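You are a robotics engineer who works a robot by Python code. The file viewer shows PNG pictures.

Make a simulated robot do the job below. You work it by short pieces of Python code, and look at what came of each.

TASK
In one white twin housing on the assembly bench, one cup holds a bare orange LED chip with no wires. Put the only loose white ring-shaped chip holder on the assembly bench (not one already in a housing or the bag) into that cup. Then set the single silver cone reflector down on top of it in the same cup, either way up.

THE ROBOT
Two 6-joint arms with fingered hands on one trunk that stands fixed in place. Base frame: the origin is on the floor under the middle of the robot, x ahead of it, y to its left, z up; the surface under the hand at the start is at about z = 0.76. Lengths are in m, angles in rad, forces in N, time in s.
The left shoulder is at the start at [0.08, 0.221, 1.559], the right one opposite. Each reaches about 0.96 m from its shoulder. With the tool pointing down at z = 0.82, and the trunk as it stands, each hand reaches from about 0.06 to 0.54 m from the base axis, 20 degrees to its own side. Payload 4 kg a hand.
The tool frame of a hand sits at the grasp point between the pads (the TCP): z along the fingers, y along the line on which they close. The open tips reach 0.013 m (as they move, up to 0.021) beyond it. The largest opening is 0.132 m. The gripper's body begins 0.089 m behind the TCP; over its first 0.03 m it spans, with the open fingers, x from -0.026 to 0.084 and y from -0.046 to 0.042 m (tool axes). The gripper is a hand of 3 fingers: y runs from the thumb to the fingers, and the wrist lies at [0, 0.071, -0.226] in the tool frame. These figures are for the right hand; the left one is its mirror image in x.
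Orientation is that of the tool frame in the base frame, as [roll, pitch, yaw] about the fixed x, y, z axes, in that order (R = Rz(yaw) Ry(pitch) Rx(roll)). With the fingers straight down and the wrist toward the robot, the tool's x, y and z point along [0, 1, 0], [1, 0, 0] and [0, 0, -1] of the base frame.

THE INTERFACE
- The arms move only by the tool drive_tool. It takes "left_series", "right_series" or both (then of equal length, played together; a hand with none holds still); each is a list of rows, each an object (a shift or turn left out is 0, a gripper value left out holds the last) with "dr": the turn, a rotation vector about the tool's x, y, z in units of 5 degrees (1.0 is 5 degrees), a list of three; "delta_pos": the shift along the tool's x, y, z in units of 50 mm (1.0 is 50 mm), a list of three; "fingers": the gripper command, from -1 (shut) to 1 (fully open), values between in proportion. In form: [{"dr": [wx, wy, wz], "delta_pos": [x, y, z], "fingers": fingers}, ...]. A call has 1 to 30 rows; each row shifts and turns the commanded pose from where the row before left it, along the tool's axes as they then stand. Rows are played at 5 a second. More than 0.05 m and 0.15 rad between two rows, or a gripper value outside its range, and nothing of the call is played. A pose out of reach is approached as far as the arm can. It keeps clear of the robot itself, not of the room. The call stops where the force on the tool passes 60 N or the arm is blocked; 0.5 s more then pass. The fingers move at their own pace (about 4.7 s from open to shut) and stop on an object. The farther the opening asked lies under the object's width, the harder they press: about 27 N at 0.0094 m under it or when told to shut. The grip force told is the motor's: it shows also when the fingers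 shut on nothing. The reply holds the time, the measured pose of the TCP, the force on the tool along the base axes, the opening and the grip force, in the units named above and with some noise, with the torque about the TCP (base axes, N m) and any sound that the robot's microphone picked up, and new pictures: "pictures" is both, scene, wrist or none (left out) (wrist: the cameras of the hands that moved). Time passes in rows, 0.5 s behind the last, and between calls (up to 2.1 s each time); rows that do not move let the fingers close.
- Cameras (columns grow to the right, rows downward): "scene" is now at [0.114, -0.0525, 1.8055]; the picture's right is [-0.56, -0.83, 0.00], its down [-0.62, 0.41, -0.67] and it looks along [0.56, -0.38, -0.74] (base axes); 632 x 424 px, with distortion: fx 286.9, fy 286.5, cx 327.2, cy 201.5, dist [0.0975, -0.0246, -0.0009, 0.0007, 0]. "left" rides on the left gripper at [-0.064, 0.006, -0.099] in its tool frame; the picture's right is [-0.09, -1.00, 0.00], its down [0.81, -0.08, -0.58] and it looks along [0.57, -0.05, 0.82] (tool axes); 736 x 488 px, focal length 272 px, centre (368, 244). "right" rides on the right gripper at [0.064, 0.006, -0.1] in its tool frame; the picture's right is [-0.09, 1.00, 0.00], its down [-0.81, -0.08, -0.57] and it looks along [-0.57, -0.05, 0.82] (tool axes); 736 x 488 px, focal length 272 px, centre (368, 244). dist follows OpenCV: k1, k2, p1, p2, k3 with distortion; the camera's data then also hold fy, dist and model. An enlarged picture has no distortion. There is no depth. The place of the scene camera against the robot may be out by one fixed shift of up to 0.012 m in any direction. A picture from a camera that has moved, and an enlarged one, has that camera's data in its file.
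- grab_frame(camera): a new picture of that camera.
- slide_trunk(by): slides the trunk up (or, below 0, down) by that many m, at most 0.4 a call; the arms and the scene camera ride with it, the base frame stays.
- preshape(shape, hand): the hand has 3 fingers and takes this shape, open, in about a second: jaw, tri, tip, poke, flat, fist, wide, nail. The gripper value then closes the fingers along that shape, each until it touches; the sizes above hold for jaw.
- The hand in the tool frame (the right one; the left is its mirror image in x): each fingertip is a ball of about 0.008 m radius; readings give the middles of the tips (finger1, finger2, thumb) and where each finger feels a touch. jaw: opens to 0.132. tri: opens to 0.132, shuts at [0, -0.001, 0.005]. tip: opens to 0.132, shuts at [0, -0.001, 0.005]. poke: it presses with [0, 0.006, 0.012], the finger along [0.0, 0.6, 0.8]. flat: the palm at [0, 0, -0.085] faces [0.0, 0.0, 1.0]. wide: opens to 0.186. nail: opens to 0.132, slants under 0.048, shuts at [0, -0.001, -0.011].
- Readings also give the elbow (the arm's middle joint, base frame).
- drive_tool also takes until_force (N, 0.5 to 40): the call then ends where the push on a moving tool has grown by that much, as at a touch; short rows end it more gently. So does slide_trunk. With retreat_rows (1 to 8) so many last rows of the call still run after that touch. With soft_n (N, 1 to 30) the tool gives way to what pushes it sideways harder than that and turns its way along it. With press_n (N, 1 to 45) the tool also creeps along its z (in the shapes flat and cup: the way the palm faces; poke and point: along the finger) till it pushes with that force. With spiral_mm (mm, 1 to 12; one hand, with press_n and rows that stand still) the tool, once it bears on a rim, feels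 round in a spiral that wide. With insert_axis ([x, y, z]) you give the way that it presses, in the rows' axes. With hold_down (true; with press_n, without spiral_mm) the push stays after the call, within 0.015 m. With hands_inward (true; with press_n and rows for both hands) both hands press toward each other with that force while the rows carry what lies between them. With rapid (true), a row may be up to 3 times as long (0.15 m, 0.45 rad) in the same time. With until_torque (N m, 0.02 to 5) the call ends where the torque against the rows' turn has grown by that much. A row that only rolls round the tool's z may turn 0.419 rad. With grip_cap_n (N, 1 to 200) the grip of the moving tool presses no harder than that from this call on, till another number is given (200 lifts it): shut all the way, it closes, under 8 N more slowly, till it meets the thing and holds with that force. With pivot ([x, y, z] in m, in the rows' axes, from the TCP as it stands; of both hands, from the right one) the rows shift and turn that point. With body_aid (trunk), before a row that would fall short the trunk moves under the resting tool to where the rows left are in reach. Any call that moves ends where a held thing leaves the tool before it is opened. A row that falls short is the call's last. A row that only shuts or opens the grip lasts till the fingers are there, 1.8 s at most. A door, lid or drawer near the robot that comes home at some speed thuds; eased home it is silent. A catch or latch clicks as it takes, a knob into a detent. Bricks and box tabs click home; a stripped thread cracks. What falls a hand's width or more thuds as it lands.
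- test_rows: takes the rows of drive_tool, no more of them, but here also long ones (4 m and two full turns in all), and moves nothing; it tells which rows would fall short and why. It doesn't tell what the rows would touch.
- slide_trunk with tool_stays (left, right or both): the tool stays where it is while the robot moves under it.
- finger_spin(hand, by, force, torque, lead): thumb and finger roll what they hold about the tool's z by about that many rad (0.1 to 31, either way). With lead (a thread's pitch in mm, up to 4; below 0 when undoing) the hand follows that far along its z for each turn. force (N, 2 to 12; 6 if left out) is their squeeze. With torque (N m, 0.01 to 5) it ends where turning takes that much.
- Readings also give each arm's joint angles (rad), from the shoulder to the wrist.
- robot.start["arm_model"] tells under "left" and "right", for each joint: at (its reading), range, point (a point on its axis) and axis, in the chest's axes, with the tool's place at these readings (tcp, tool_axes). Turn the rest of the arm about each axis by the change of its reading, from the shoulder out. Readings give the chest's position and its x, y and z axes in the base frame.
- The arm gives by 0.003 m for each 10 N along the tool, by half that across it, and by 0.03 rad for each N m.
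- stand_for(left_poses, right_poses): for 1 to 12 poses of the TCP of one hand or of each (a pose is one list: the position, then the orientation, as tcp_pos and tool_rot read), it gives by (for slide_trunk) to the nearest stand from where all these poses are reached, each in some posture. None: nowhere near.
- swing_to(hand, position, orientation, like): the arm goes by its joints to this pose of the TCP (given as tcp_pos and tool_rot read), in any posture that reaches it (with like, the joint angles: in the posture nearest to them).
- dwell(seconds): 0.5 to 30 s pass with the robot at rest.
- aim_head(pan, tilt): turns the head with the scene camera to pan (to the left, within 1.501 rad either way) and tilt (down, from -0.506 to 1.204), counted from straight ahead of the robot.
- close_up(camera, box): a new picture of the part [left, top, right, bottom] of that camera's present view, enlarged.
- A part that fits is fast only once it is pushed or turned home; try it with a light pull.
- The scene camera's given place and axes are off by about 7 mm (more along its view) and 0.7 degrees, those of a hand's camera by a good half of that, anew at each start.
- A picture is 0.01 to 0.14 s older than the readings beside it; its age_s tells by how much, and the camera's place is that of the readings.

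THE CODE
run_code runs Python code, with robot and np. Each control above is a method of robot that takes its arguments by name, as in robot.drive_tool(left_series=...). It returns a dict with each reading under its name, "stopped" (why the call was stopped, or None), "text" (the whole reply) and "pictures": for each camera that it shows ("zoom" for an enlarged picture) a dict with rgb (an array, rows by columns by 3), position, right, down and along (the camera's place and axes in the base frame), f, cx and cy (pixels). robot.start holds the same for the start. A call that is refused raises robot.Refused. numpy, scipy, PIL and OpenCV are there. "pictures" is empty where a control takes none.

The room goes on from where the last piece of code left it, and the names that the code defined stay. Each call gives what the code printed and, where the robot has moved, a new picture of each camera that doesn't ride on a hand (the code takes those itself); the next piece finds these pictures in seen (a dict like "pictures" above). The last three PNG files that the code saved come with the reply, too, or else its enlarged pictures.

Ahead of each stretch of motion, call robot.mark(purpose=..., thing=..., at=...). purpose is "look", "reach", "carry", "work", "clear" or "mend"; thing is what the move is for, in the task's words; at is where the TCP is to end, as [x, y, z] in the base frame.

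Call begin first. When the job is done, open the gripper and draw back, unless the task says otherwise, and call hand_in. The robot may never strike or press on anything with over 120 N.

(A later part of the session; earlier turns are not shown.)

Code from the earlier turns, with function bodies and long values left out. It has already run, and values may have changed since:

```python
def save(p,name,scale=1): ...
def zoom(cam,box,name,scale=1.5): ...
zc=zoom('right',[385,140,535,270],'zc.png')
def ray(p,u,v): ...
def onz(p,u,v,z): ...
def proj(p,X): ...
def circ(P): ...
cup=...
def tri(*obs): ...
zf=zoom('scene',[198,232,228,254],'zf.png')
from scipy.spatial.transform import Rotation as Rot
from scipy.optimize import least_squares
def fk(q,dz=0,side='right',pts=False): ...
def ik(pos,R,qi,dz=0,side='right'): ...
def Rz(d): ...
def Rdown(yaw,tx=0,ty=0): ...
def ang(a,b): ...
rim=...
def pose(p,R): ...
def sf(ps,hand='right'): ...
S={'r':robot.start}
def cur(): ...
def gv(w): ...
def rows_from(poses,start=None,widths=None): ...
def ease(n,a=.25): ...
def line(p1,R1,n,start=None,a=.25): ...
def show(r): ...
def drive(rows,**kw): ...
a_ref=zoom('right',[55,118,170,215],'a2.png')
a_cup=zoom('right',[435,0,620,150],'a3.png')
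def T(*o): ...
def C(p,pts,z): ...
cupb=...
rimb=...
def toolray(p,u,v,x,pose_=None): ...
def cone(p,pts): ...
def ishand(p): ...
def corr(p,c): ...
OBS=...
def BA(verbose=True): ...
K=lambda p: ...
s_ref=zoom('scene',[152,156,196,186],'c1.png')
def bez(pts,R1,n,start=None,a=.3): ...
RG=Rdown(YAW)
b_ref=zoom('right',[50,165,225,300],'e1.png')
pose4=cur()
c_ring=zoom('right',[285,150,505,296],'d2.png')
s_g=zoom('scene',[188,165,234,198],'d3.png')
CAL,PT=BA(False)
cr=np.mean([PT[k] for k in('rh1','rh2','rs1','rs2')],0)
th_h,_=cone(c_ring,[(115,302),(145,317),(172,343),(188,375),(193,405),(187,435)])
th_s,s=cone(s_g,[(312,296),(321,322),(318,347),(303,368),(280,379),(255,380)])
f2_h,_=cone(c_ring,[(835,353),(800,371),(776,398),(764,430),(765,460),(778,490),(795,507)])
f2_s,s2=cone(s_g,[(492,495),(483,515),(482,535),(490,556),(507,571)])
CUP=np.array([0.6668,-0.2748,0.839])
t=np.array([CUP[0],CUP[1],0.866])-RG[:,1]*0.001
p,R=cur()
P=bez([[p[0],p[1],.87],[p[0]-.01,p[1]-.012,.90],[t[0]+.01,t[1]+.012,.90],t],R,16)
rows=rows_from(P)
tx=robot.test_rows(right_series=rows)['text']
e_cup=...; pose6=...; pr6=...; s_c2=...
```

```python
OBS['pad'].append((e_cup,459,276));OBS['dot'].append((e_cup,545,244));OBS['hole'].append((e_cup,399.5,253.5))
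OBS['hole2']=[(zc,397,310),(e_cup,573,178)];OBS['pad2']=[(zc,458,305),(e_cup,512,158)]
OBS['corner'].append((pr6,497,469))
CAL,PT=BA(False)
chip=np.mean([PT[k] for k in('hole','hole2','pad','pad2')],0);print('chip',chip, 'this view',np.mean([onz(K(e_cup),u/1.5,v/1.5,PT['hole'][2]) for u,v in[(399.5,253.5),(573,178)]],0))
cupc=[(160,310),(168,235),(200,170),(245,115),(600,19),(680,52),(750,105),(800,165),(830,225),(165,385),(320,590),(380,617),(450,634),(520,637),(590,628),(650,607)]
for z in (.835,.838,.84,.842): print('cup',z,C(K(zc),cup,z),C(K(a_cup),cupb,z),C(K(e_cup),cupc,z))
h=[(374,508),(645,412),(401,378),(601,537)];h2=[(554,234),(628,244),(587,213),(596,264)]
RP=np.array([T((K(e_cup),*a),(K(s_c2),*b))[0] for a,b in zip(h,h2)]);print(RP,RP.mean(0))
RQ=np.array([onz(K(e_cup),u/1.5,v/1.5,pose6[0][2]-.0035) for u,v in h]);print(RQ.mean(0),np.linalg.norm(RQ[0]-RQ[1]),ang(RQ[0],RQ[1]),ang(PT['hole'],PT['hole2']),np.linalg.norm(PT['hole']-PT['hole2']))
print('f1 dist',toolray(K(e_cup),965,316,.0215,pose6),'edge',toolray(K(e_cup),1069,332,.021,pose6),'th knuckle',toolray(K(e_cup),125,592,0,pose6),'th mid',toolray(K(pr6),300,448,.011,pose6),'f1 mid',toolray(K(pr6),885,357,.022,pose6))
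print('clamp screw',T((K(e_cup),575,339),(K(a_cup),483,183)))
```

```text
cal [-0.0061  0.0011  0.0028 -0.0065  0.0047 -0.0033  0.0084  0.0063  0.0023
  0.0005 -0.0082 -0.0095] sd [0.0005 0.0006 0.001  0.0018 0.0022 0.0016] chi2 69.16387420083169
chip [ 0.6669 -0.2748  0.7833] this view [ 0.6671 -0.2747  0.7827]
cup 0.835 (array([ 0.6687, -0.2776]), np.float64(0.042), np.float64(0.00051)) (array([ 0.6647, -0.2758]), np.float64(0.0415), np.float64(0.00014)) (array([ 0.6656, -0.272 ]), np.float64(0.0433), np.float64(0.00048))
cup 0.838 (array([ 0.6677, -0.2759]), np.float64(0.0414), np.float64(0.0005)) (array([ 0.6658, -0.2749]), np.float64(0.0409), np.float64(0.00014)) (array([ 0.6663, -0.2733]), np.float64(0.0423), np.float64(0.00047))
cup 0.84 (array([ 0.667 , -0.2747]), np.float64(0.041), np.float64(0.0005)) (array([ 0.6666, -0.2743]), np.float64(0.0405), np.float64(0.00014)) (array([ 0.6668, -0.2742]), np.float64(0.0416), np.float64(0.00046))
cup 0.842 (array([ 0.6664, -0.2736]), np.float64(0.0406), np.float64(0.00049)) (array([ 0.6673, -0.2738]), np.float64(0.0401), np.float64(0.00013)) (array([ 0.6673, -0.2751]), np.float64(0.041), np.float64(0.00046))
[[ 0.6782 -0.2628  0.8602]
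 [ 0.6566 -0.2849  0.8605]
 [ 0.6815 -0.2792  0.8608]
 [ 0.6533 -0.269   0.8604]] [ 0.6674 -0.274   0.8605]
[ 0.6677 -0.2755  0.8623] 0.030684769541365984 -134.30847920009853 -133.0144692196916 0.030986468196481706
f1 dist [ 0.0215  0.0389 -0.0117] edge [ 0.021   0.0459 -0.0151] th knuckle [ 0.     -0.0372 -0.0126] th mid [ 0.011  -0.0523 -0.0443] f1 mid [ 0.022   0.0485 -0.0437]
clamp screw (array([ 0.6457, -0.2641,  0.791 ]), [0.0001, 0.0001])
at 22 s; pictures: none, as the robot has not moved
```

```python
p,R=cur()
robot.mark(purpose='carry',thing='white ring-shaped chip holder',at=[0.667,-0.274,0.847])
P=line([p[0]-.0004,p[1],0.847],R,4,a=.35)
r=drive(rows_from(P),until_force=3,pictures='wrist');pose7=cur()
f_cup=zoom('right',[265,110,525,290],'f1.png')
s_c3=zoom('scene',[250,158,310,198],'f2.png')
```

```text
{'stopped': None, 'time': 23.0, 'right_tcp_pos': [0.6674, -0.2738, 0.8473], 'right_tool_rot': [-3.14, -0.003, -1.081], 'right_force': [-0.4, 0.5, -0.5], 'right_torque': [-0.06, -0.01, 0.04], 'right_width': 0.0348, 'right_gripper_force': 8.0, 'right_shape': 'jaw', 'right_fingertips': [[0.0126, 0.0258, 0.0051], [-0.013, 0.0251, 0.005], [-0.0001, -0.0254, 0.0038]], 'right_touch': [[0.008, 0.0196, 0.0049], [-0.0086, 0.0204, 0.0046], [0.0002, -0.0188, 0.0041]], 'right_joint angles': [0.162, 0.618, 0.0, 1.688, 0.405, -1.7, 2.667], "right joints allow a turn about the tool's z of": [0.349, -0.698], 'chest position': [0.0048, -0.001, 1.1576]}
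f1.png 2.71 times; it has an f, cx and cy of its own {'position': array([ 0.6931, -0.3333,  0.9468]), 'right': array([-0.9223, -0.3865, -0.0019]), 'down': array([-0.3175,  0.755 ,  0.5737]), 'along': array([-0.2203,  0.5297, -0.8191]), 'f': 737.9, 'cx': 294.8, 'cy': 363.3, 'age_s': 0.05} (488, 736, 3)
f2.png 10.53 times; it has an f, cx and cy of its own {'position': array([ 0.1122, -0.0527,  1.405 ]), 'right': array([-0.5591, -0.8291,  0.0017]), 'down': array([-0.6158,  0.414 , -0.6704]), 'along': array([ 0.5551, -0.3758, -0.742 ]), 'f': 3020.0, 'cx': 809.8, 'cy': 457.3, 'age_s': 0.036} (421, 632, 3)
at 23 s; pictures: scene, f1.png, f2.png
```

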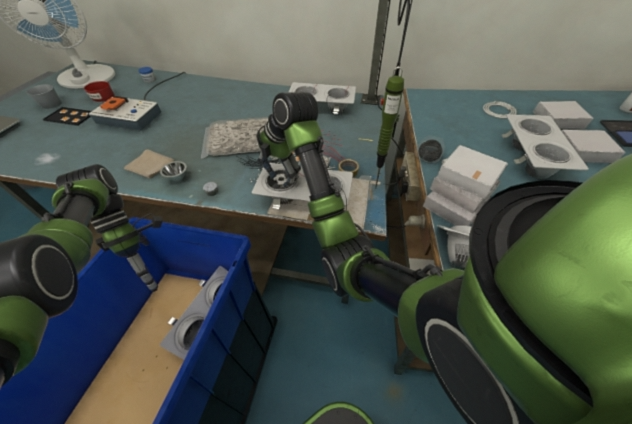

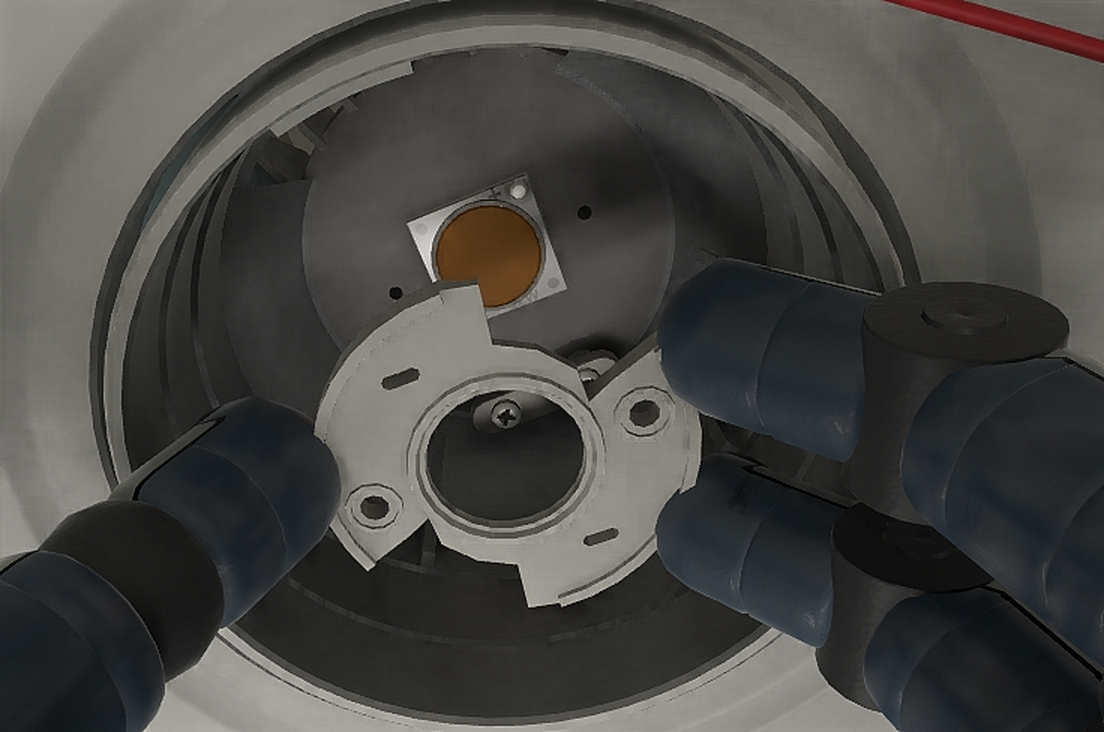

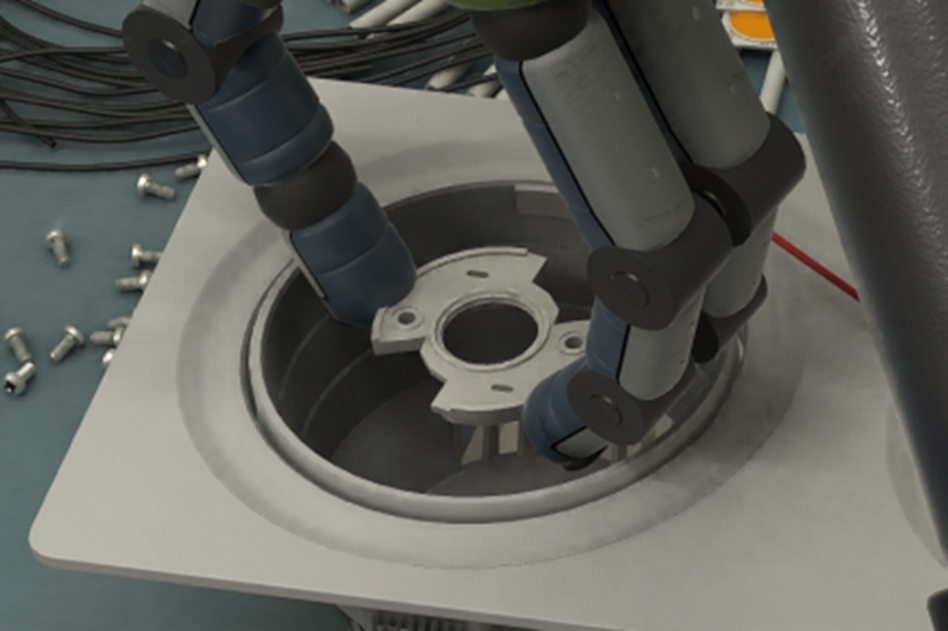

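```python
for z in (.787,.789,.791):
    a=onz(K(e_cup),525/1.5,335/1.5,z);b=onz(K(e_cup),588/1.5,311/1.5,z);d=(b-a)/np.linalg.norm(b-a)
    a2=onz(K(a_cup),370/1.5,213/1.5,z);b2=onz(K(a_cup),490/1.5,155/1.5,z);d2=(b2-a2)/np.linalg.norm(b2-a2)
    print(z,np.cross(d,chip-a)[2],np.cross(d2,chip-a2)[2],d)
fl=[(303,230),(310,165),(335,115),(600,95),(645,140),(670,190),(675,240),(320,300),(345,345)]
print('floor',C(K(f_cup),fl,.783),'holes',np.mean([onz(K(f_cup),u/1.5,v/1.5,.7827) for u,v in[(395.5,293.5),(584.5,213)]],0))
cupd=[(122,370),(135,290),(170,215),(230,148),(480,46),(570,50),(670,78),(750,120),(820,185),(865,255),(130,460),(270,655),(350,700),(440,720),(520,724),(610,713),(700,680),(760,640)]
for z in (.84,.842,.844): print(z,C(K(f_cup),cupd,z))
print('tab',[np.linalg.norm(onz(K(f_cup),u/1.5,v/1.5,.84)[:2]-[.667,-.2745]) for u,v in[(278,135),(345,97),(412,72)]],onz(K(f_cup),345/1.5,97/1.5,.84))
print('ring',np.array([onz(K(f_cup),u/1.5,v/1.5,pose7[0][2]-.0045) for u,v in h]).mean(0))
```

```text
0.787 0.02043700255897149 0.020330119987430742 [-0.6978 -0.7163  0.    ]
0.789 0.019527910847615477 0.02006434986950003 [-0.6978 -0.7163  0.    ]
0.791 0.018618819136259544 0.01979857975156934 [-0.6978 -0.7163  0.    ]
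floor (array([ 0.6685, -0.2764]), np.float64(0.0276), np.float64(0.00069)) holes [ 0.6674 -0.275   0.7827]
0.84 (array([ 0.6671, -0.274 ]), np.float64(0.0417), np.float64(0.00046))
0.842 (array([ 0.6676, -0.275 ]), np.float64(0.0409), np.float64(0.00045))
0.844 (array([ 0.6682, -0.276 ]), np.float64(0.0401), np.float64(0.00044))
tab [np.float64(0.04025552190636764), np.float64(0.04016789630553473), np.float64(0.04022910169616873)] [ 0.6961 -0.3022  0.84  ]
ring [ 0.6673 -0.2746  0.8428]
at 23 s; pictures: none, as the robot has not moved
```

```python
rows=[{'delta_pos':[0.0018/.05,-0.0006/.05,0.001/.05]},{},{},{'fingers':gv(.045)},{}]
r=drive(rows,pictures='wrist');pose8=cur();print(r['text'])
g_cup=zoom('right',[265,110,525,290],'f1.png')
s_c4=zoom('scene',[250,158,310,198],'f2.png')
```

```text
{'stopped': None, 'time': 25.4, 'right_tcp_pos': [0.6688, -0.2745, 0.8467], 'right_tool_rot': [-3.14, -0.003, -1.083], 'right_force': [-1.1, -1.3, 1.6], 'right_mean force': [-0.43, -0.46, 0.56], 'right_torque': [-0.04, 0.04, -0.01], 'right_width': 0.0441, 'right_gripper_force': 0.2, 'right_shape': 'jaw', 'right_fingertips': [[0.0117, 0.0298, 0.0055], [-0.0125, 0.0301, 0.0053], [-0.0002, -0.029, 0.003]], 'right_touch': [[0.0149, 0.0381, 0.0045], [-0.0139, 0.0388, 0.0047], [-0.0014, -0.0378, 0.0048]], 'right_joint angles': [0.164, 0.62, 0.0, 1.682, 0.405, -1.698, 2.665], "right joints allow a turn about the tool's z of": [0.349, -0.698], 'chest position': [0.0045, -0.0009, 1.1596]}
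time: 25.4
left_tcp_pos: [0.693, 0.1136, 0.7218]
left_tool_rot: [-3.138, -0.002, 1.571]
left_force: [-0.7, -0.6, -0.1]
left_mean force: [0.05, 0.07, -0.11]
left_torque: [0.01, -0.02, 0.0]
left_width: 0.1319
left_gripper_force: 0.1
left_shape: jaw
left_fingertips: [[-0.0116, 0.074, 0.0045], [0.0121, 0.0734, 0.0054], [0.0009, -0.0755, 0.0042]]
left_joint angles: [-0.155, 1.241, 0.0, 0.079, 0.11, -2.009, 0.166]
left_elbow: [0.4446, 0.1638, 1.0719]
right_tcp_pos: [0.6688, -0.2745, 0.8467]
right_tool_rot: [-3.14, -0.003, -1.083]
right_force: [-1.1, -1.3, 1.6]
right_mean force: [-0.43, -0.46, 0.56]
right_torque: [-0.04, 0.04, -0.01]
right_width: 0.0441
right_gripper_force: 0.2
right_shape: jaw
right_fingertips: [[0.0117, 0.0298, 0.0055], [-0.0125, 0.0301, 0.0053], [-0.0002, -0.029, 0.003]]
right_touch: [[0.0149, 0.0381, 0.0045], [-0.0139, 0.0388, 0.0047], [-0.0014, -0.0378, 0.0048]]
right_joint angles: [0.164, 0.62, 0.0, 1.682, 0.405, -1.698, 2.665]
right_elbow: [0.3266, -0.2611, 0.8767]
right joints allow a turn about the tool's z of: [0.349, -0.698]
trunk travel left (down, up): [-0.411, 0.429]
chest position: [0.0045, -0.0009, 1.1596]
chest axes: [[1.0, -0.0001, -0.0035], [0.0001, 1.0, 0.0006], [0.0035, -0.0006, 1.0]]
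head pan, tilt: [-0.593, 0.833]
f1.png 2.71 times; it has an f, cx and cy of its own {'position': array([ 0.6937, -0.3338,  0.9463]), 'right': array([-0.922 , -0.3873, -0.0016]), 'down': array([-0.3182,  0.7549,  0.5735]), 'along': array([-0.2208,  0.5293, -0.8192]), 'f': 737.9, 'cx': 294.8, 'cy': 363.3, 'age_s': 0.044} (488, 736, 3)
f2.png 10.53 times; it has an f, cx and cy of its own {'position': array([ 0.1117, -0.0528,  1.4051]), 'right': array([-0.5592, -0.829 ,  0.0014]), 'down': array([-0.6155,  0.4141, -0.6706]), 'along': array([ 0.5554, -0.3759, -0.7418]), 'f': 3020.0, 'cx': 809.8, 'cy': 457.3, 'age_s': 0.03} (421, 632, 3)
at 25 s; pictures: scene, f1.png, f2.png
```

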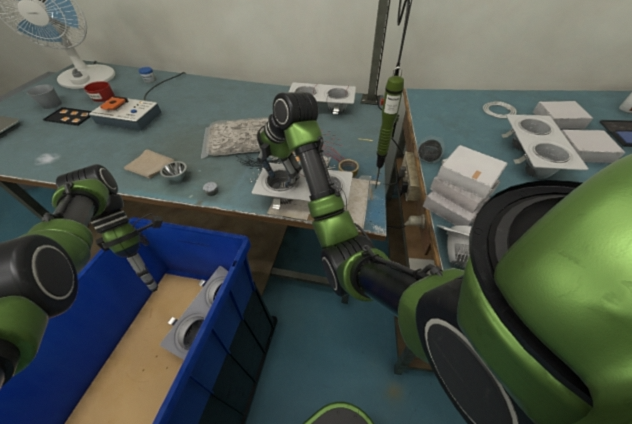

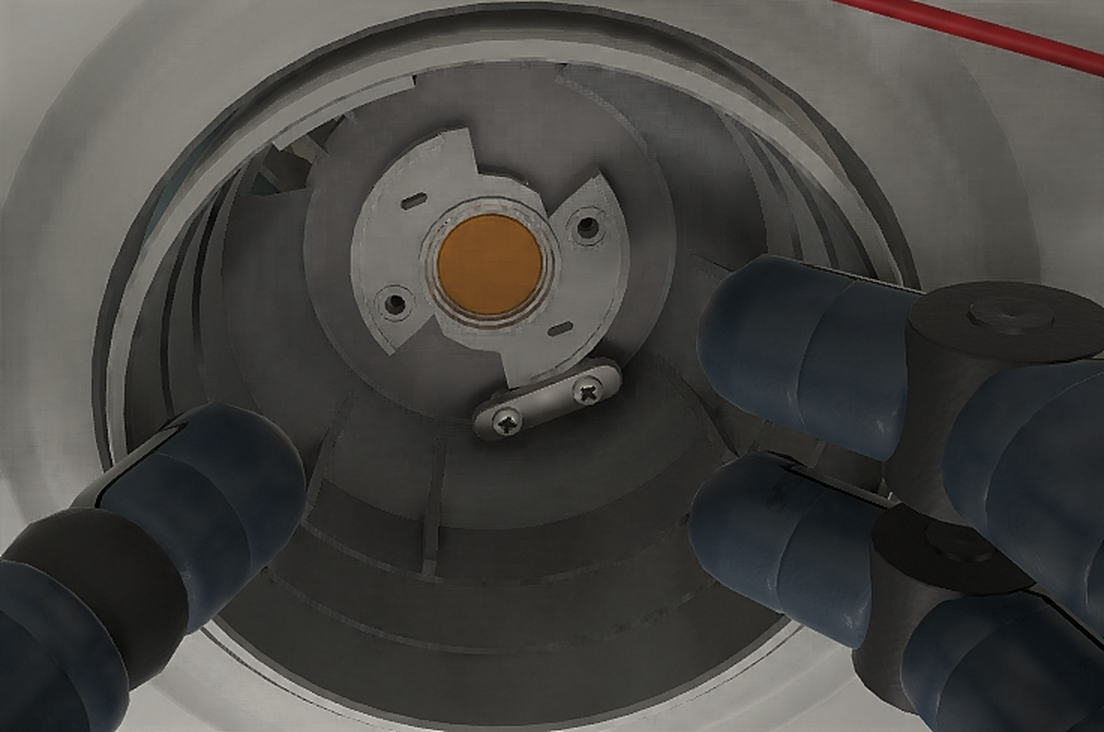

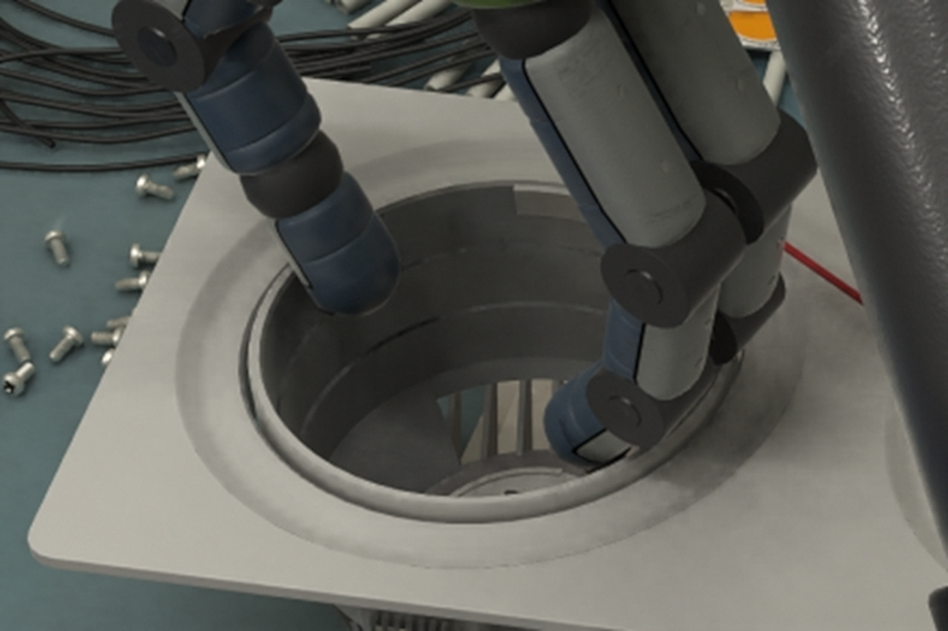

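```python
rimc=[(127,247),(139,172),(186,111),(268,74),(378,62),(502,78),(625,122),(737,187),(829,266),(897,351),(942,437),(962,515),(146,329),(193,412),(263,491),(349,560),(445,614),(548,656),(650,679)]
rimd=[(194,335),(202,290),(233,245),(283,198),(350,160),(422,131),(490,115),(556,112),(612,118),(660,134),(697,162),(718,200),(720,245),(700,293),(657,343),(595,388),(520,422),(443,441),(372,445),(308,437),(256,421),(218,395),(200,367)]
views=[(zf,rim,.5),(a_ref,rimb,1),(b_ref,rimc,1),(s_ref,rimd,1)]
def fitcirc(views,x0):
    def f(x): return np.concatenate([w*(np.linalg.norm(np.array([onz(K(p),u/1.5,v/1.5,x[2])[:2] for u,v in pts])-x[:2],axis=1)-x[3]) for p,pts,w in views])
    s=least_squares(f,x0);return s.x
RF=fitcirc(views,[.926,-.04,.8,.0365]);print(RF)
for p,pts,w in views: print(C(K(p),pts,RF[2]))
print('hand only',fitcirc(views[1:3],RF))
print('table speck',PT['speck'],'ring',np.mean([PT[k] for k in('rh1','rh2','rs1','rs2')],0))
th=np.array([0,-.0445,.004]);f2=np.array([-.012,.0435,.005]);u=(f2-th)/np.linalg.norm(f2-th);PC=(th+f2)/2+u*.0005
def Rpinch(az,phi):
    v=np.cross(u,[0,0,1.]);v/=np.linalg.norm(v);w=np.cross(v,u);B=np.c_[v,u,w]
    return Rdown(az,0,phi)@B.T
q=np.array(S['r']['right_joint angles'])
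for az in (-90,-100,-110):
  for phi in (50,55,60):
    R=Rpinch(az,phi);qa,e=ik(RF[:3]-R@PC,R,q,-.4);qb,e2=ik(np.array([.667,-.2745,.852])-R@PC,R,qa,-.4)
    print(az,phi,R[:,2],qa,round(e,4),qb,round(e2,4),fk(qb,-.4,pts=True)[2][3])
```

```text
[ 0.9256 -0.0369  0.8003  0.0367]
(array([ 0.9246, -0.0372]), np.float64(0.0365), np.float64(0.00037))
(array([ 0.9258, -0.0375]), np.float64(0.0368), np.float64(0.0003))
(array([ 0.9267, -0.0357]), np.float64(0.0368), np.float64(0.00028))
(array([ 0.9245, -0.0373]), np.float64(0.0365), np.float64(0.00024))
hand only [ 0.9232 -0.0401  0.8044  0.036 ]
table speck [ 0.9859 -0.0837  0.7584] ring [ 0.8139 -0.1045  0.7844]
-90 50 [ 0.766  -0.0113 -0.6427] [-0.1717  1.0924  0.      0.4167  0.7895 -0.8373  0.9488] 0.0 [ 0.2776  0.3241  0.      1.9671  0.8574 -1.6844  1.221 ] 0.0 [ 0.2289 -0.2639  0.8152]
-90 55 [ 0.8191 -0.0113 -0.5735] [-0.1751  0.9903  0.      0.5771  0.7902 -0.8151  0.9257] 0.0 [ 0.2862  0.2723  0.      1.9922  0.8756 -1.6058  1.1426] 0.0 [ 0.2113 -0.2601  0.8077]
-90 60 [ 0.866  -0.0113 -0.5   ] [-0.1782  0.9233  0.      0.6608  0.8222 -0.7649  0.8584] 0.0 [ 0.2944  0.2223  0.      2.0084  0.9007 -1.5245  1.0573] 0.0 [ 0.194  -0.256   0.8012]
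-100 50 [ 0.7524 -0.1441 -0.6427] [-0.217   1.0585  0.      0.4854  0.6053 -0.7219  1.2202] 0.0 [ 0.215   0.2885  0.      2.0216  0.7069 -1.5732  1.3597] 0.0 [ 0.2192 -0.2518  0.8099]
-100 55 [ 0.8047 -0.1533 -0.5735] [-0.2246  0.9744  0.      0.6085  0.5918 -0.6832  1.1939] 0.0 [ 0.2163  0.2347  0.      2.0471  0.7136 -1.4846  1.2854] 0.0 [ 0.2007 -0.2479  0.8027]
-100 60 [ 0.8509 -0.1615 -0.5   ] [-0.2316  0.9145  0.      0.6779  0.6027 -0.621   1.1371] 0.0 [ 0.2176  0.1825  0.      2.0635  0.728  -1.3913  1.2046] 0.0 [ 0.1823 -0.2441  0.7968]
-110 50 [ 0.7159 -0.2726 -0.6427] [-0.2622  1.102   0.      0.3971  0.3887 -0.5769  1.5045] 0.0 [ 0.1432  0.2682  0.      2.0521  0.5324 -1.4761  1.513 ] 0.0 [ 0.214  -0.2407  0.8071]
-110 55 [ 0.7659 -0.2907 -0.5735] [-0.2734  1.0136  0.      0.5309  0.3329 -0.5478  1.5114] 0.0 [ 0.1363  0.2145  0.      2.0759  0.5236 -1.38    1.4482] 0.0 [ 0.1953 -0.2372  0.8003]
-110 60 [ 0.8099 -0.3068 -0.5   ] [-0.2839  0.9563  0.      0.5965  0.2965 -0.485   1.4946] 0.0 [ 0.1298  0.1624  0.      2.0908  0.5217 -1.2774  1.3789] 0.0 [ 0.1767 -0.234   0.7947]
at 25 s; pictures: none, as the robot has not moved
```

```python
RF=np.array([0.9252,-0.0378,0.801,0.0366])
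RR=Rpinch(-100,55);gp=RF[:3]-RR@PC
robot.mark(purpose='reach',thing='silver cone reflector',at=[float(x) for x in gp])
p,R=cur();n=20
pre=gp+[0,0,.03]
P=bez([[p[0],p[1],.92],[p[0]+.03,p[1]+.03,.92],[pre[0]-.03,pre[1]-.02,.90],pre],R,n)
w=Rot.from_matrix(R.T@RR).as_rotvec();sr=np.r_[np.zeros(3),ease(n-4,.25),1]
P=[(x[0],R@Rot.from_rotvec(w*s).as_matrix()) for x,s in zip(P,sr)]
rows=rows_from(P,widths=[None]*5+[.094]*(n-5))
print(np.array([x[0] for x in P]),max(np.linalg.norm(r['dr']) for r in rows)*np.radians(5))
tx=robot.test_rows(right_series=rows_from(P+[(gp-[0,0,.003],RR)]))['text'];print(tx)
if tx.startswith('every'):
    r=drive(rows,pictures='wrist');pr9=r['pictures']['right'];pose9=cur();save(pr9,'r9.png',1.5)
    h_ref=zoom('right',[235,100,555,310],'f1.png')
    s_r2=zoom('scene',[135,135,225,195],'f2.png')
```

```text
[[ 0.6688 -0.2745  0.8484]
 [ 0.6689 -0.2744  0.8534]
 [ 0.6694 -0.2739  0.8612]
 [ 0.6709 -0.2725  0.8708]
 [ 0.6744 -0.2691  0.8813]
 [ 0.6814 -0.2622  0.8913]
 [ 0.6931 -0.2509  0.899 ]
 [ 0.709  -0.2357  0.9038]
 [ 0.729  -0.2165  0.9058]
 [ 0.7526 -0.194   0.9053]
 [ 0.7793 -0.1688  0.9024]
 [ 0.808  -0.1419  0.8973]
 [ 0.8373 -0.1145  0.89  ]
 [ 0.8657 -0.0884  0.8805]
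 [ 0.8893 -0.067   0.8698]
 [ 0.9058 -0.0526  0.8597]
 [ 0.916  -0.0439  0.851 ]
 [ 0.9217 -0.0394  0.8442]
 [ 0.9244 -0.0374  0.84  ]
 [ 0.9251 -0.0369  0.8385]] 0.11507860165913301
every row is in reach
right fingertips at the last pose, as now bent (base frame): [[0.934, -0.068, 0.815], [0.92, -0.068, 0.795], [0.931, -0.009, 0.799]]
{'stopped': None, 'time': 30.8, 'right_tcp_pos': [0.9264, -0.0382, 0.8373], 'right_tool_rot': [2.933, -0.946, 0.06], 'right_force': [0.3, -0.6, 0.0], 'right_torque': [0.0, -0.02, 0.02], 'right_width': 0.0941, 'right_gripper_force': 0.2, 'right_shape': 'jaw', 'right_fingertips': [[0.0122, 0.055, 0.0053], [-0.0123, 0.0537, 0.0044], [-0.0001, -0.0558, 0.0038]], 'right_joint angles': [-0.223, 0.946, 0.0, 0.763, 0.515, -0.787, 1.292], "right joints allow a turn about the tool's z of": [0.873, -0.698], 'chest position': [0.006, 0.0009, 1.157]}
f1.png 2.30 times; it has an f, cx and cy of its own {'position': array([ 0.8844, -0.0248,  0.9478]), 'right': array([-0.1602, -0.9861,  0.0447]), 'down': array([-0.931 ,  0.1359, -0.3388]), 'along': array([ 0.328 , -0.096 , -0.9398]), 'f': 626.0, 'cx': 305.9, 'cy': 333.7, 'age_s': 0.037} (488, 736, 3)
f2.png 7.11 times; it has an f, cx and cy of its own {'position': array([ 0.1128, -0.0517,  1.405 ]), 'right': array([-0.5591, -0.8291,  0.0025]), 'down': array([-0.6161,  0.4135, -0.6704]), 'along': array([ 0.5548, -0.3764, -0.742 ]), 'f': 2039.6, 'cx': 1333.3, 'cy': 465.3, 'age_s': 0.023} (421, 632, 3)
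at 31 s; pictures: scene, r9.png, f1.png, f2.png
```

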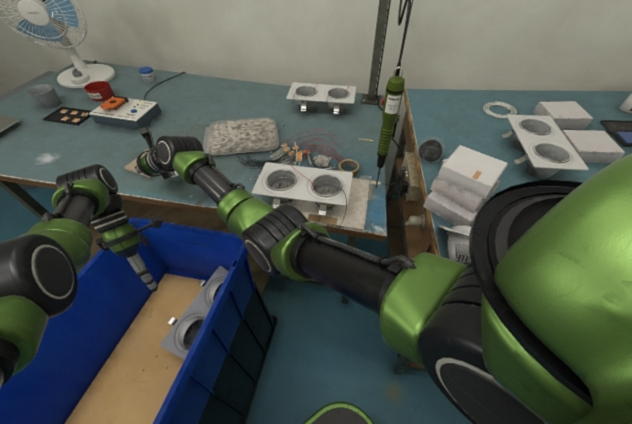

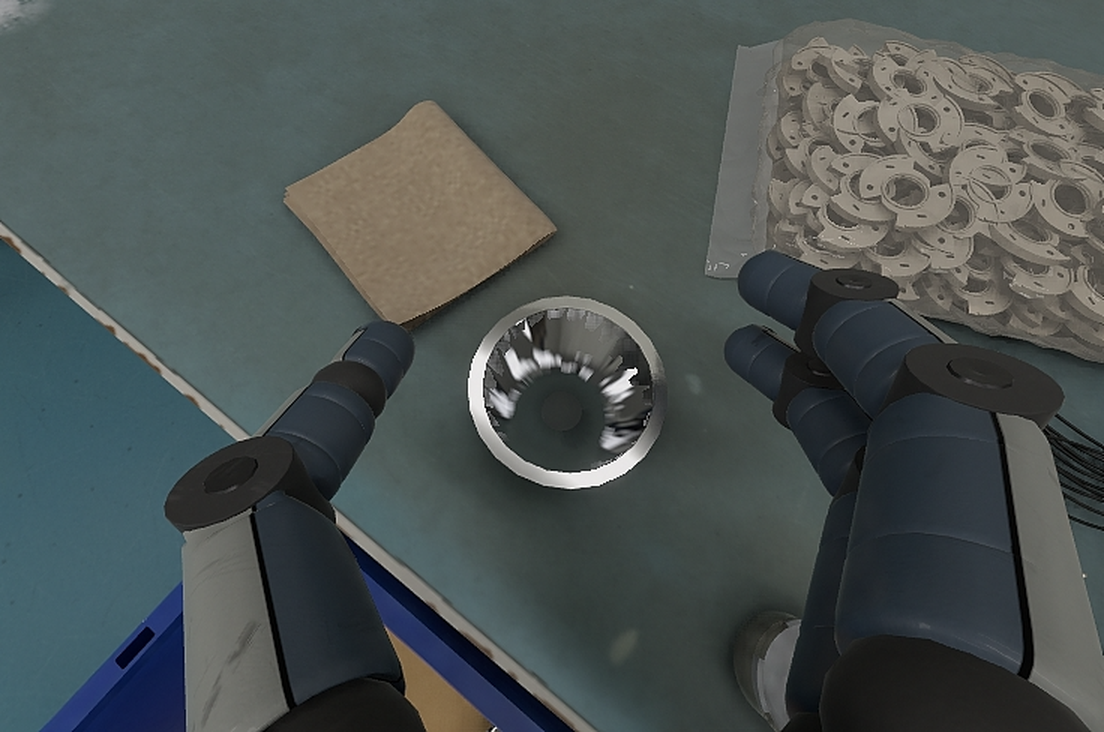

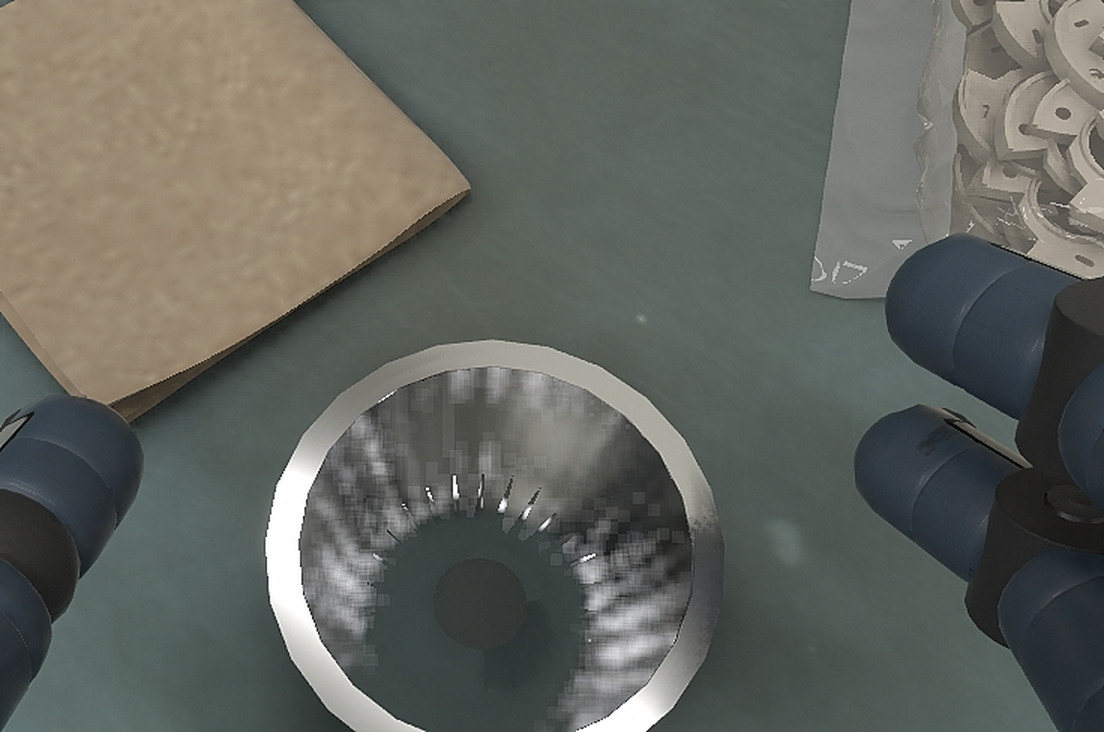

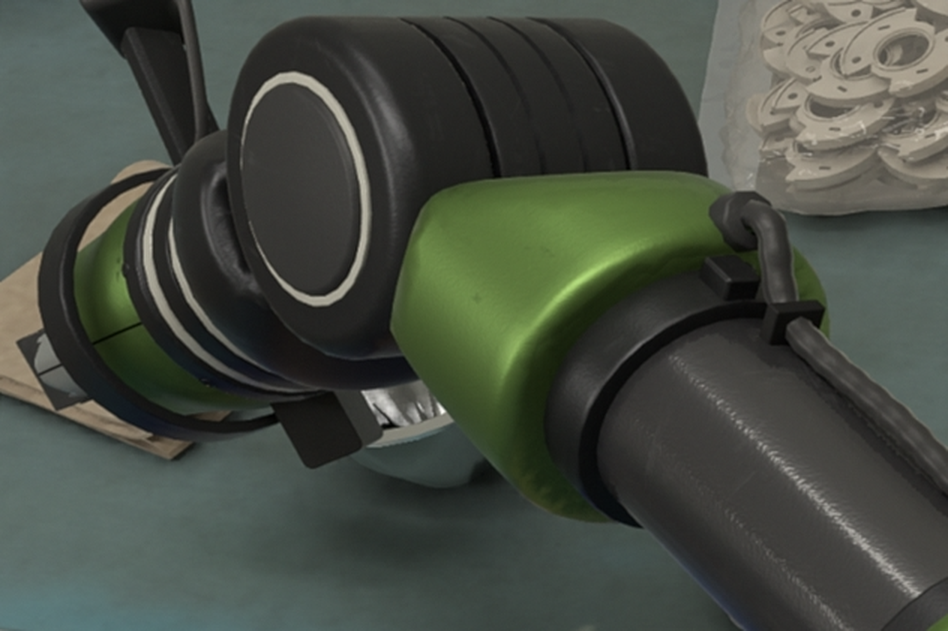

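```python
rime=[(265,545),(272,490),(295,440),(330,398),(378,365),(432,346),(490,340),(548,348),(603,367),(648,400),(686,443),(712,495),(723,553),(720,613),(700,671),(662,718),(271,605),(293,662),(332,712)]
OBS['speck'].append((h_ref,641,318));OBS['paperd'].append((h_ref,470,188))
CAL,PT=BA(False)
views=[(zf,rim,.5),(a_ref,rimb,1),(b_ref,rimc,1),(s_ref,rimd,1),(h_ref,rime,1)]
X=fitcirc(views,RF);print('all',X,'hand',fitcirc([views[i] for i in(1,2,4)],RF),fitcirc([views[i] for i in(2,4)],RF),PT['speck'])
for z in (.798,.80,.802,.804): print(z,C(K(h_ref),rime,z),C(K(s_ref),rimd,z))
ft=np.array(S['r']['right_fingertips']);W=pose9[0]+ft@pose9[1].T;print(W)
for i,pts in ((0,[(925,248),(900,268),(888,295),(886,320),(895,345),(915,363)]),(1,[(890,414),(868,430),(856,455),(856,480),(868,505)]),(2,[(95,400),(120,413),(138,435),(144,460),(140,485)])):
    uv,s=cone(h_ref,pts);print(i,onz(K(h_ref),*(uv/1.5),W[i,2]),s*np.linalg.norm(W[i]-K(h_ref)['position']))
```

```text
cal [-0.0058  0.0015  0.0018 -0.0066  0.0027 -0.0025  0.006   0.007  -0.0008
  0.0011 -0.0047 -0.0052] sd [0.0005 0.0005 0.0006 0.0018 0.0019 0.0016] chi2 72.48148087315388
all [ 0.9252 -0.0383  0.8027  0.0366] hand [ 0.9251 -0.0387  0.8035  0.0364] [ 0.9251 -0.0385  0.8039  0.0362] [ 0.984  -0.0854  0.7622]
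0.798 (array([ 0.9267, -0.0393]), np.float64(0.0378), np.float64(0.00022)) (array([ 0.9307, -0.0383]), np.float64(0.0368), np.float64(0.00025))
0.8 (array([ 0.9261, -0.039 ]), np.float64(0.0373), np.float64(0.00022)) (array([ 0.9279, -0.0383]), np.float64(0.0366), np.float64(0.00025))
0.802 (array([ 0.9255, -0.0388]), np.float64(0.0368), np.float64(0.00022)) (array([ 0.9252, -0.0384]), np.float64(0.0365), np.float64(0.00025))
0.804 (array([ 0.9249, -0.0385]), np.float64(0.0363), np.float64(0.00021)) (array([ 0.9225, -0.0385]), np.float64(0.0364), np.float64(0.00025))
[[ 0.9318 -0.0929  0.8508]
 [ 0.9169 -0.0923  0.8313]
 [ 0.9355  0.0162  0.8283]]
0 [ 0.9325 -0.0917  0.8508] 0.008020761352984124
1 [ 0.9193 -0.093   0.8313] 0.008121591837767906
2 [0.937  0.0177 0.8283] 0.008392205671163465
at 31 s; pictures: none, as the robot has not moved
```

```python
p,R=cur()
P=line(p+[-.002,-.0007,-.029],R,5,a=.35)
r=drive(rows_from(P,widths=[.084]*5),pictures='wrist');pose10=cur()
i_ref=zoom('right',[245,135,525,321],'f1.png')
ft=np.array(S['r']['right_fingertips']);W=pose10[0]+ft@pose10[1].T;print(W)
s_r3=zoom('scene',[135,145,225,205],'f2.png')
```

```text
{'stopped': None, 'time': 32.3, 'right_tcp_pos': [0.9229, -0.0375, 0.8069], 'right_tool_rot': [2.933, -0.946, 0.06], 'right_force': [-0.5, 0.8, 0.1], 'right_torque': [0.0, -0.01, 0.01], 'right_width': 0.0836, 'right_gripper_force': 0.0, 'right_shape': 'jaw', 'right_fingertips': [[0.012, 0.0502, 0.005], [-0.0117, 0.0499, 0.0048], [0.0006, -0.0508, 0.0038]], 'right_joint angles': [-0.223, 0.934, 0.0, 0.702, 0.555, -0.724, 1.237], "right joints allow a turn about the tool's z of": [0.873, -0.524], 'chest position': [0.006, 0.0008, 1.157]}
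f1.png 2.62 times; it has an f, cx and cy of its own {'position': array([ 0.882 , -0.0265,  0.9177]), 'right': array([-0.1617, -0.9858,  0.0455]), 'down': array([-0.9314,  0.1372, -0.3371]), 'along': array([ 0.326 , -0.0969, -0.9403]), 'f': 714.1, 'cx': 323.4, 'cy': 286.0, 'age_s': 0.023} (488, 736, 3)
[[ 0.9285 -0.0874  0.8199]
 [ 0.9145 -0.0879  0.8007]
 [ 0.9318  0.012   0.7991]]
f2.png 7.12 times; it has an f, cx and cy of its own {'position': array([ 0.1128, -0.0517,  1.405 ]), 'right': array([-0.5591, -0.8291,  0.0025]), 'down': array([-0.6161,  0.4135, -0.6704]), 'along': array([ 0.5548, -0.3764, -0.742 ]), 'f': 2042.4, 'cx': 1335.3, 'cy': 396.3, 'age_s': 0.042} (421, 632, 3)
at 32 s; pictures: scene, f1.png, f2.png
```

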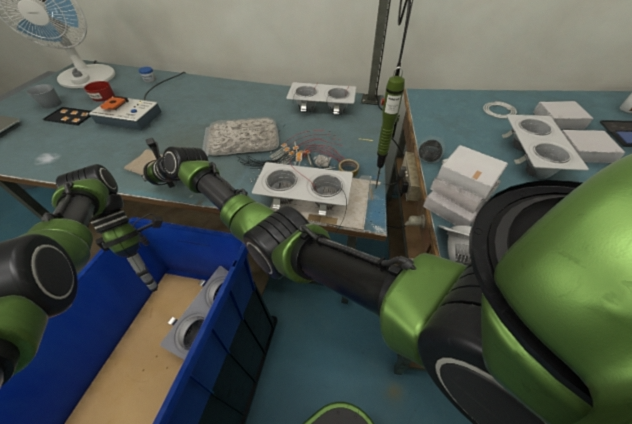

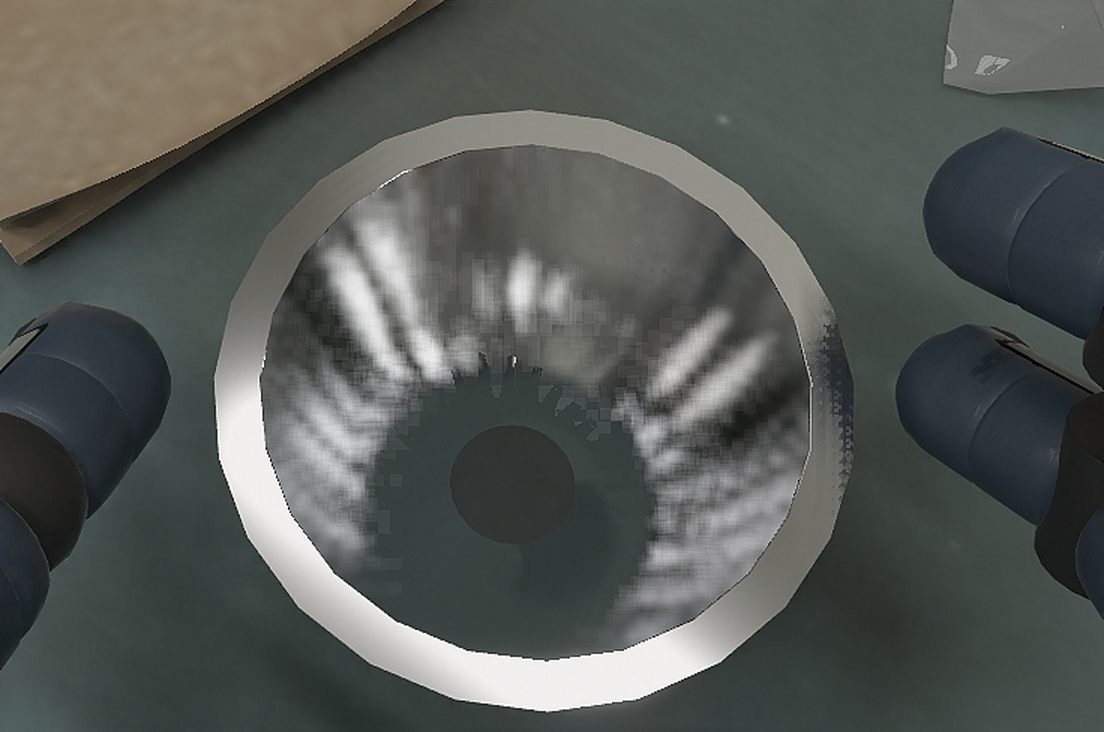

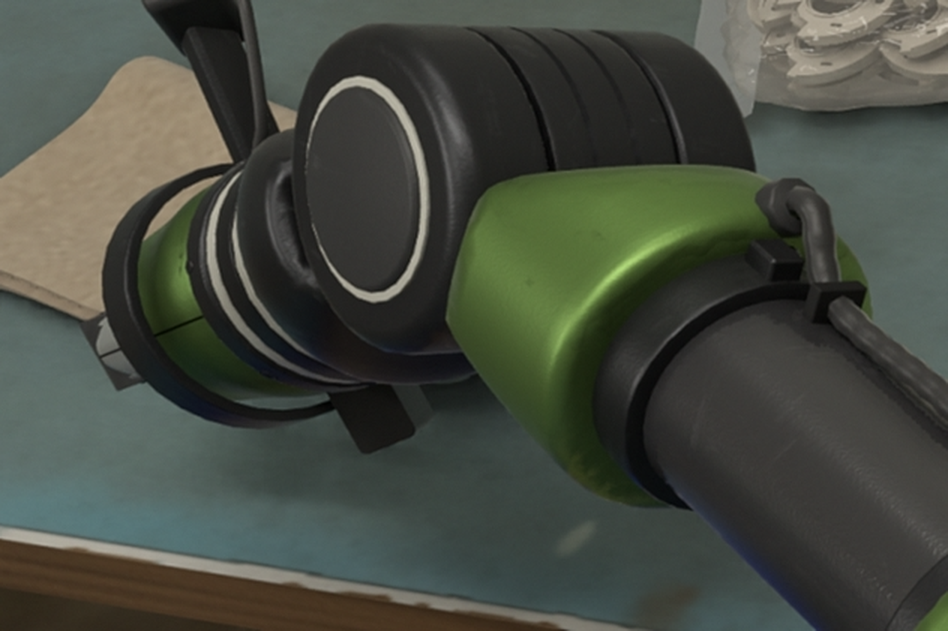

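```python
rimf=[(215,380),(231,303),(266,238),(318,184),(382,143),(453,118),(531,110),(608,120),(679,145),(742,188),(796,244),(833,310),(853,387),(853,464),(830,542),(784,610),(719,664),(638,700),(548,712),(456,700),(370,663),(299,607),(246,536),(219,458)]
for z in (.800,.802,.804): print(z,C(K(i_ref),rimf,z),C(K(h_ref),rime,z))
print(fitcirc([(i_ref,rimf,1),(h_ref,rime,1)],RF),fitcirc(views+[(i_ref,rimf,1)],RF))
Q=[]
for i,pts in ((1,[(935,336),(912,355),(898,380),(895,402),(902,425),(918,443)]),(2,[(115,310),(143,328),(162,352),(171,380),(168,405)])):
    uv,s=cone(i_ref,pts);Q.append(onz(K(i_ref),*(uv/1.5),W[i,2]));print(i,Q[-1],s*np.linalg.norm(W[i]-K(i_ref)['position']))
c=C(K(i_ref),rimf,.8025)[0];d=(Q[0]-Q[1])[:2];d/=np.linalg.norm(d);m=(Q[0]+Q[1])[:2]/2
print('mid',m,'centre',c,'along',(c-m)@d,'across',(c-m)@np.array([-d[1],d[0]]))
print('hole',C(K(i_ref),[(450,483),(468,442),(512,425),(557,443),(575,485),(556,527),(513,544),(468,527)],.761))
```

```text
0.8 (array([ 0.926, -0.04 ]), np.float64(0.0373), np.float64(9e-05)) (array([ 0.9261, -0.039 ]), np.float64(0.0373), np.float64(0.00022))
0.802 (array([ 0.9253, -0.0397]), np.float64(0.0366), np.float64(9e-05)) (array([ 0.9255, -0.0388]), np.float64(0.0368), np.float64(0.00022))
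0.804 (array([ 0.9245, -0.0393]), np.float64(0.036), np.float64(9e-05)) (array([ 0.9249, -0.0385]), np.float64(0.0363), np.float64(0.00021))
[ 0.9257 -0.0394  0.801   0.037 ] [ 0.9249 -0.0386  0.803   0.0365]
1 [ 0.9169 -0.0894  0.8007] 0.007666466118133769
2 [0.9332 0.0115 0.7991] 0.009274266627375669
mid [ 0.925 -0.039] centre [ 0.9251 -0.0396] along 0.0006327069488302401 across 0.0001525643085812806
hole (array([ 0.9252, -0.0396]), np.float64(0.0094), np.float64(9e-05))
at 32 s; pictures: none, as the robot has not moved
```

```python
r=drive([{'fingers':-1},{},{}],grip_cap_n=8,pictures='wrist');pose11=cur()
j_ref=zoom('right',[245,135,525,321],'f1.png')
def touches():
    p,R=cur();ft=np.array(S['r']['right_fingertips']);print('tips',p+ft@R.T)
    for t in S['r'].get('right_touch') or []:
        if t is not None and len(t)==3:
            i=np.argmin(np.linalg.norm(ft-t,axis=1));print(i,'touch',p+R@t,'rel',R@(np.array(t)-ft[i]))
touches()
```

```text
{'stopped': None, 'time': 36.5, 'right_tcp_pos': [0.9231, -0.0374, 0.8072], 'right_tool_rot': [2.933, -0.946, 0.06], 'right_force': [-0.2, 0.0, -1.2], 'right_mean force': [-0.02, -0.07, -0.11], 'right_torque': [0.02, 0.01, 0.0], 'right_width': 0.048, 'right_gripper_force': 7.7, 'right_shape': 'jaw', 'right_fingertips': [[0.0116, 0.0008, 0.0026], [-0.0117, 0.0439, 0.0045], [-0.0006, -0.0416, 0.004]], 'right_touch': [None, [-0.0101, 0.0377, 0.0055], [0.0011, -0.0344, 0.0025]], 'right_joint angles': [-0.223, 0.934, 0.0, 0.7, 0.555, -0.724, 1.237], "right joints allow a turn about the tool's z of": [0.873, -0.524], 'chest position': [0.006, 0.0008, 1.157]}
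f1.png 2.62 times; it has an f, cx and cy of its own {'position': array([ 0.8822, -0.0265,  0.918 ]), 'right': array([-0.1616, -0.9859,  0.0454]), 'down': array([-0.9313,  0.1371, -0.3374]), 'along': array([ 0.3263, -0.0968, -0.9402]), 'f': 714.1, 'cx': 323.4, 'cy': 286.0, 'age_s': 0.031} (488, 736, 3)
tips [[ 0.9319 -0.0382  0.8152]
 [ 0.9151 -0.0818  0.8005]
 [ 0.9305  0.003   0.7994]]
1 touch [ 0.9175 -0.0758  0.8004] rel [ 0.0024  0.006  -0.    ]
2 touch [ 0.9295 -0.0038  0.8025] rel [-0.001  -0.0068  0.0031]
at 37 s; pictures: scene, f1.png
```

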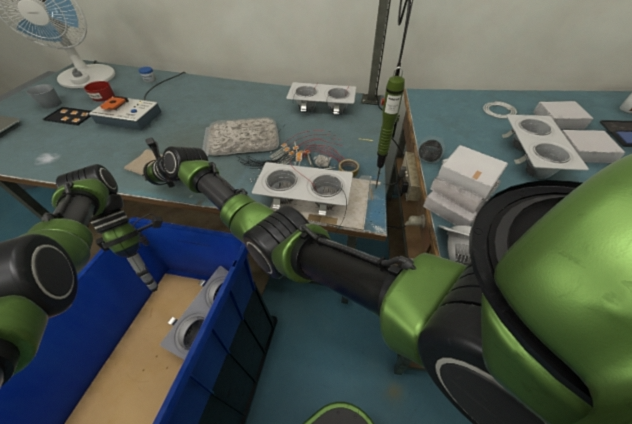

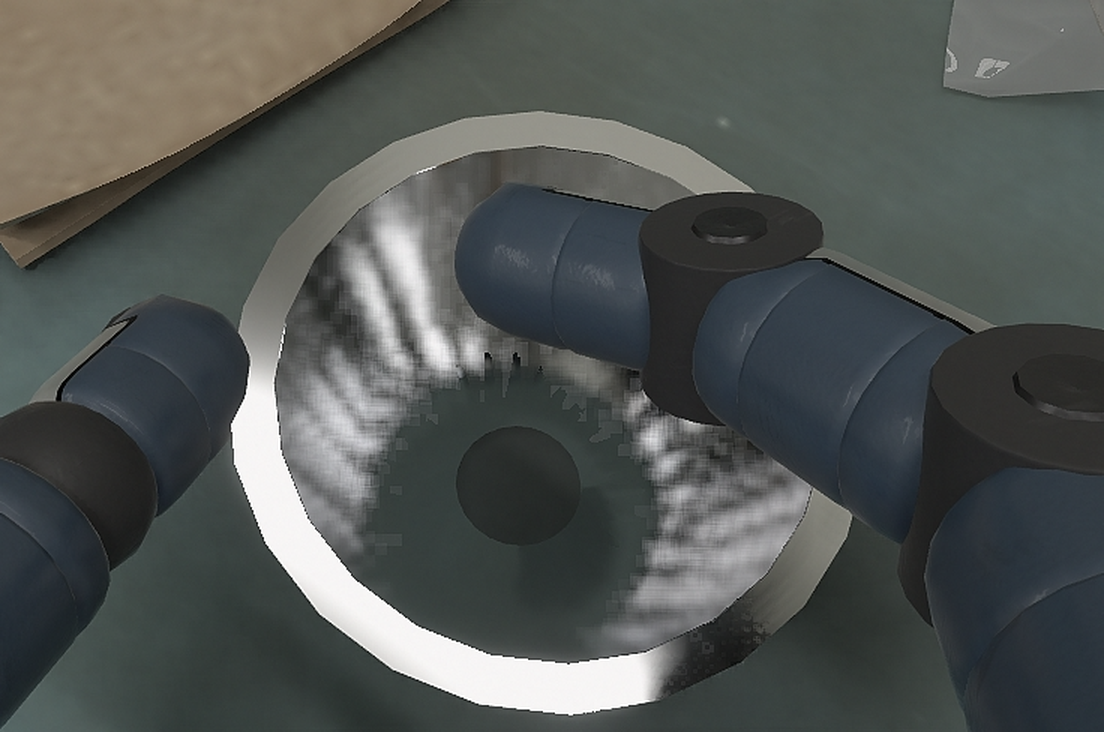

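```python
p,R=cur()
robot.mark(purpose='carry',thing='silver cone reflector',at=[0.665,-0.272,0.859])
r=drive(rows_from(line(p+[-.002,-.001,.025],R,4,a=.35)),pictures='wrist');pose12=cur()
k_ref=zoom('right',[245,135,525,321],'f1.png');touches()
s_r4=zoom('scene',[135,140,225,200],'f2.png')
```

```text
{'stopped': None, 'time': 37.7, 'right_tcp_pos': [0.9212, -0.038, 0.8338], 'right_tool_rot': [2.933, -0.946, 0.06], 'right_force': [0.0, 0.3, 0.2], 'right_torque': [-0.02, 0.02, 0.03], 'right_width': 0.0475, 'right_gripper_force': 8.6, 'right_shape': 'jaw', 'right_fingertips': [[0.0116, 0.0008, 0.0026], [-0.0117, 0.0439, 0.0045], [-0.0005, -0.0397, 0.0047]], 'right_touch': [None, [-0.01, 0.0376, 0.0064], [0.0002, -0.0345, 0.0017]], 'right_joint angles': [-0.223, 0.918, 0.0, 0.803, 0.508, -0.799, 1.3], "right joints allow a turn about the tool's z of": [0.873, -0.873], 'chest position': [0.006, 0.0008, 1.157]}
f1.png 2.62 times; it has an f, cx and cy of its own {'position': array([ 0.8794, -0.0262,  0.9433]), 'right': array([-0.1624, -0.9857,  0.0446]), 'down': array([-0.9313,  0.1382, -0.337 ]), 'along': array([ 0.326 , -0.0962, -0.9405]), 'f': 714.1, 'cx': 323.4, 'cy': 286.0, 'age_s': 0.033} (488, 736, 3)
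tips [[ 0.93   -0.0388  0.8418]
 [ 0.9132 -0.0824  0.8271]
 [ 0.929   0.0004  0.8259]]
1 touch [ 0.9164 -0.0765  0.8266] rel [ 0.0032  0.006  -0.0005]
2 touch [ 0.9264 -0.0042  0.8288] rel [-0.0026 -0.0046  0.0029]
f2.png 7.12 times; it has an f, cx and cy of its own {'position': array([ 0.1128, -0.0517,  1.405 ]), 'right': array([-0.5591, -0.8291,  0.0025]), 'down': array([-0.6161,  0.4135, -0.6704]), 'along': array([ 0.5548, -0.3764, -0.742 ]), 'f': 2042.4, 'cx': 1335.0, 'cy': 431.1, 'age_s': 0.019} (421, 632, 3)
at 38 s; pictures: scene, f1.png, f2.png
```

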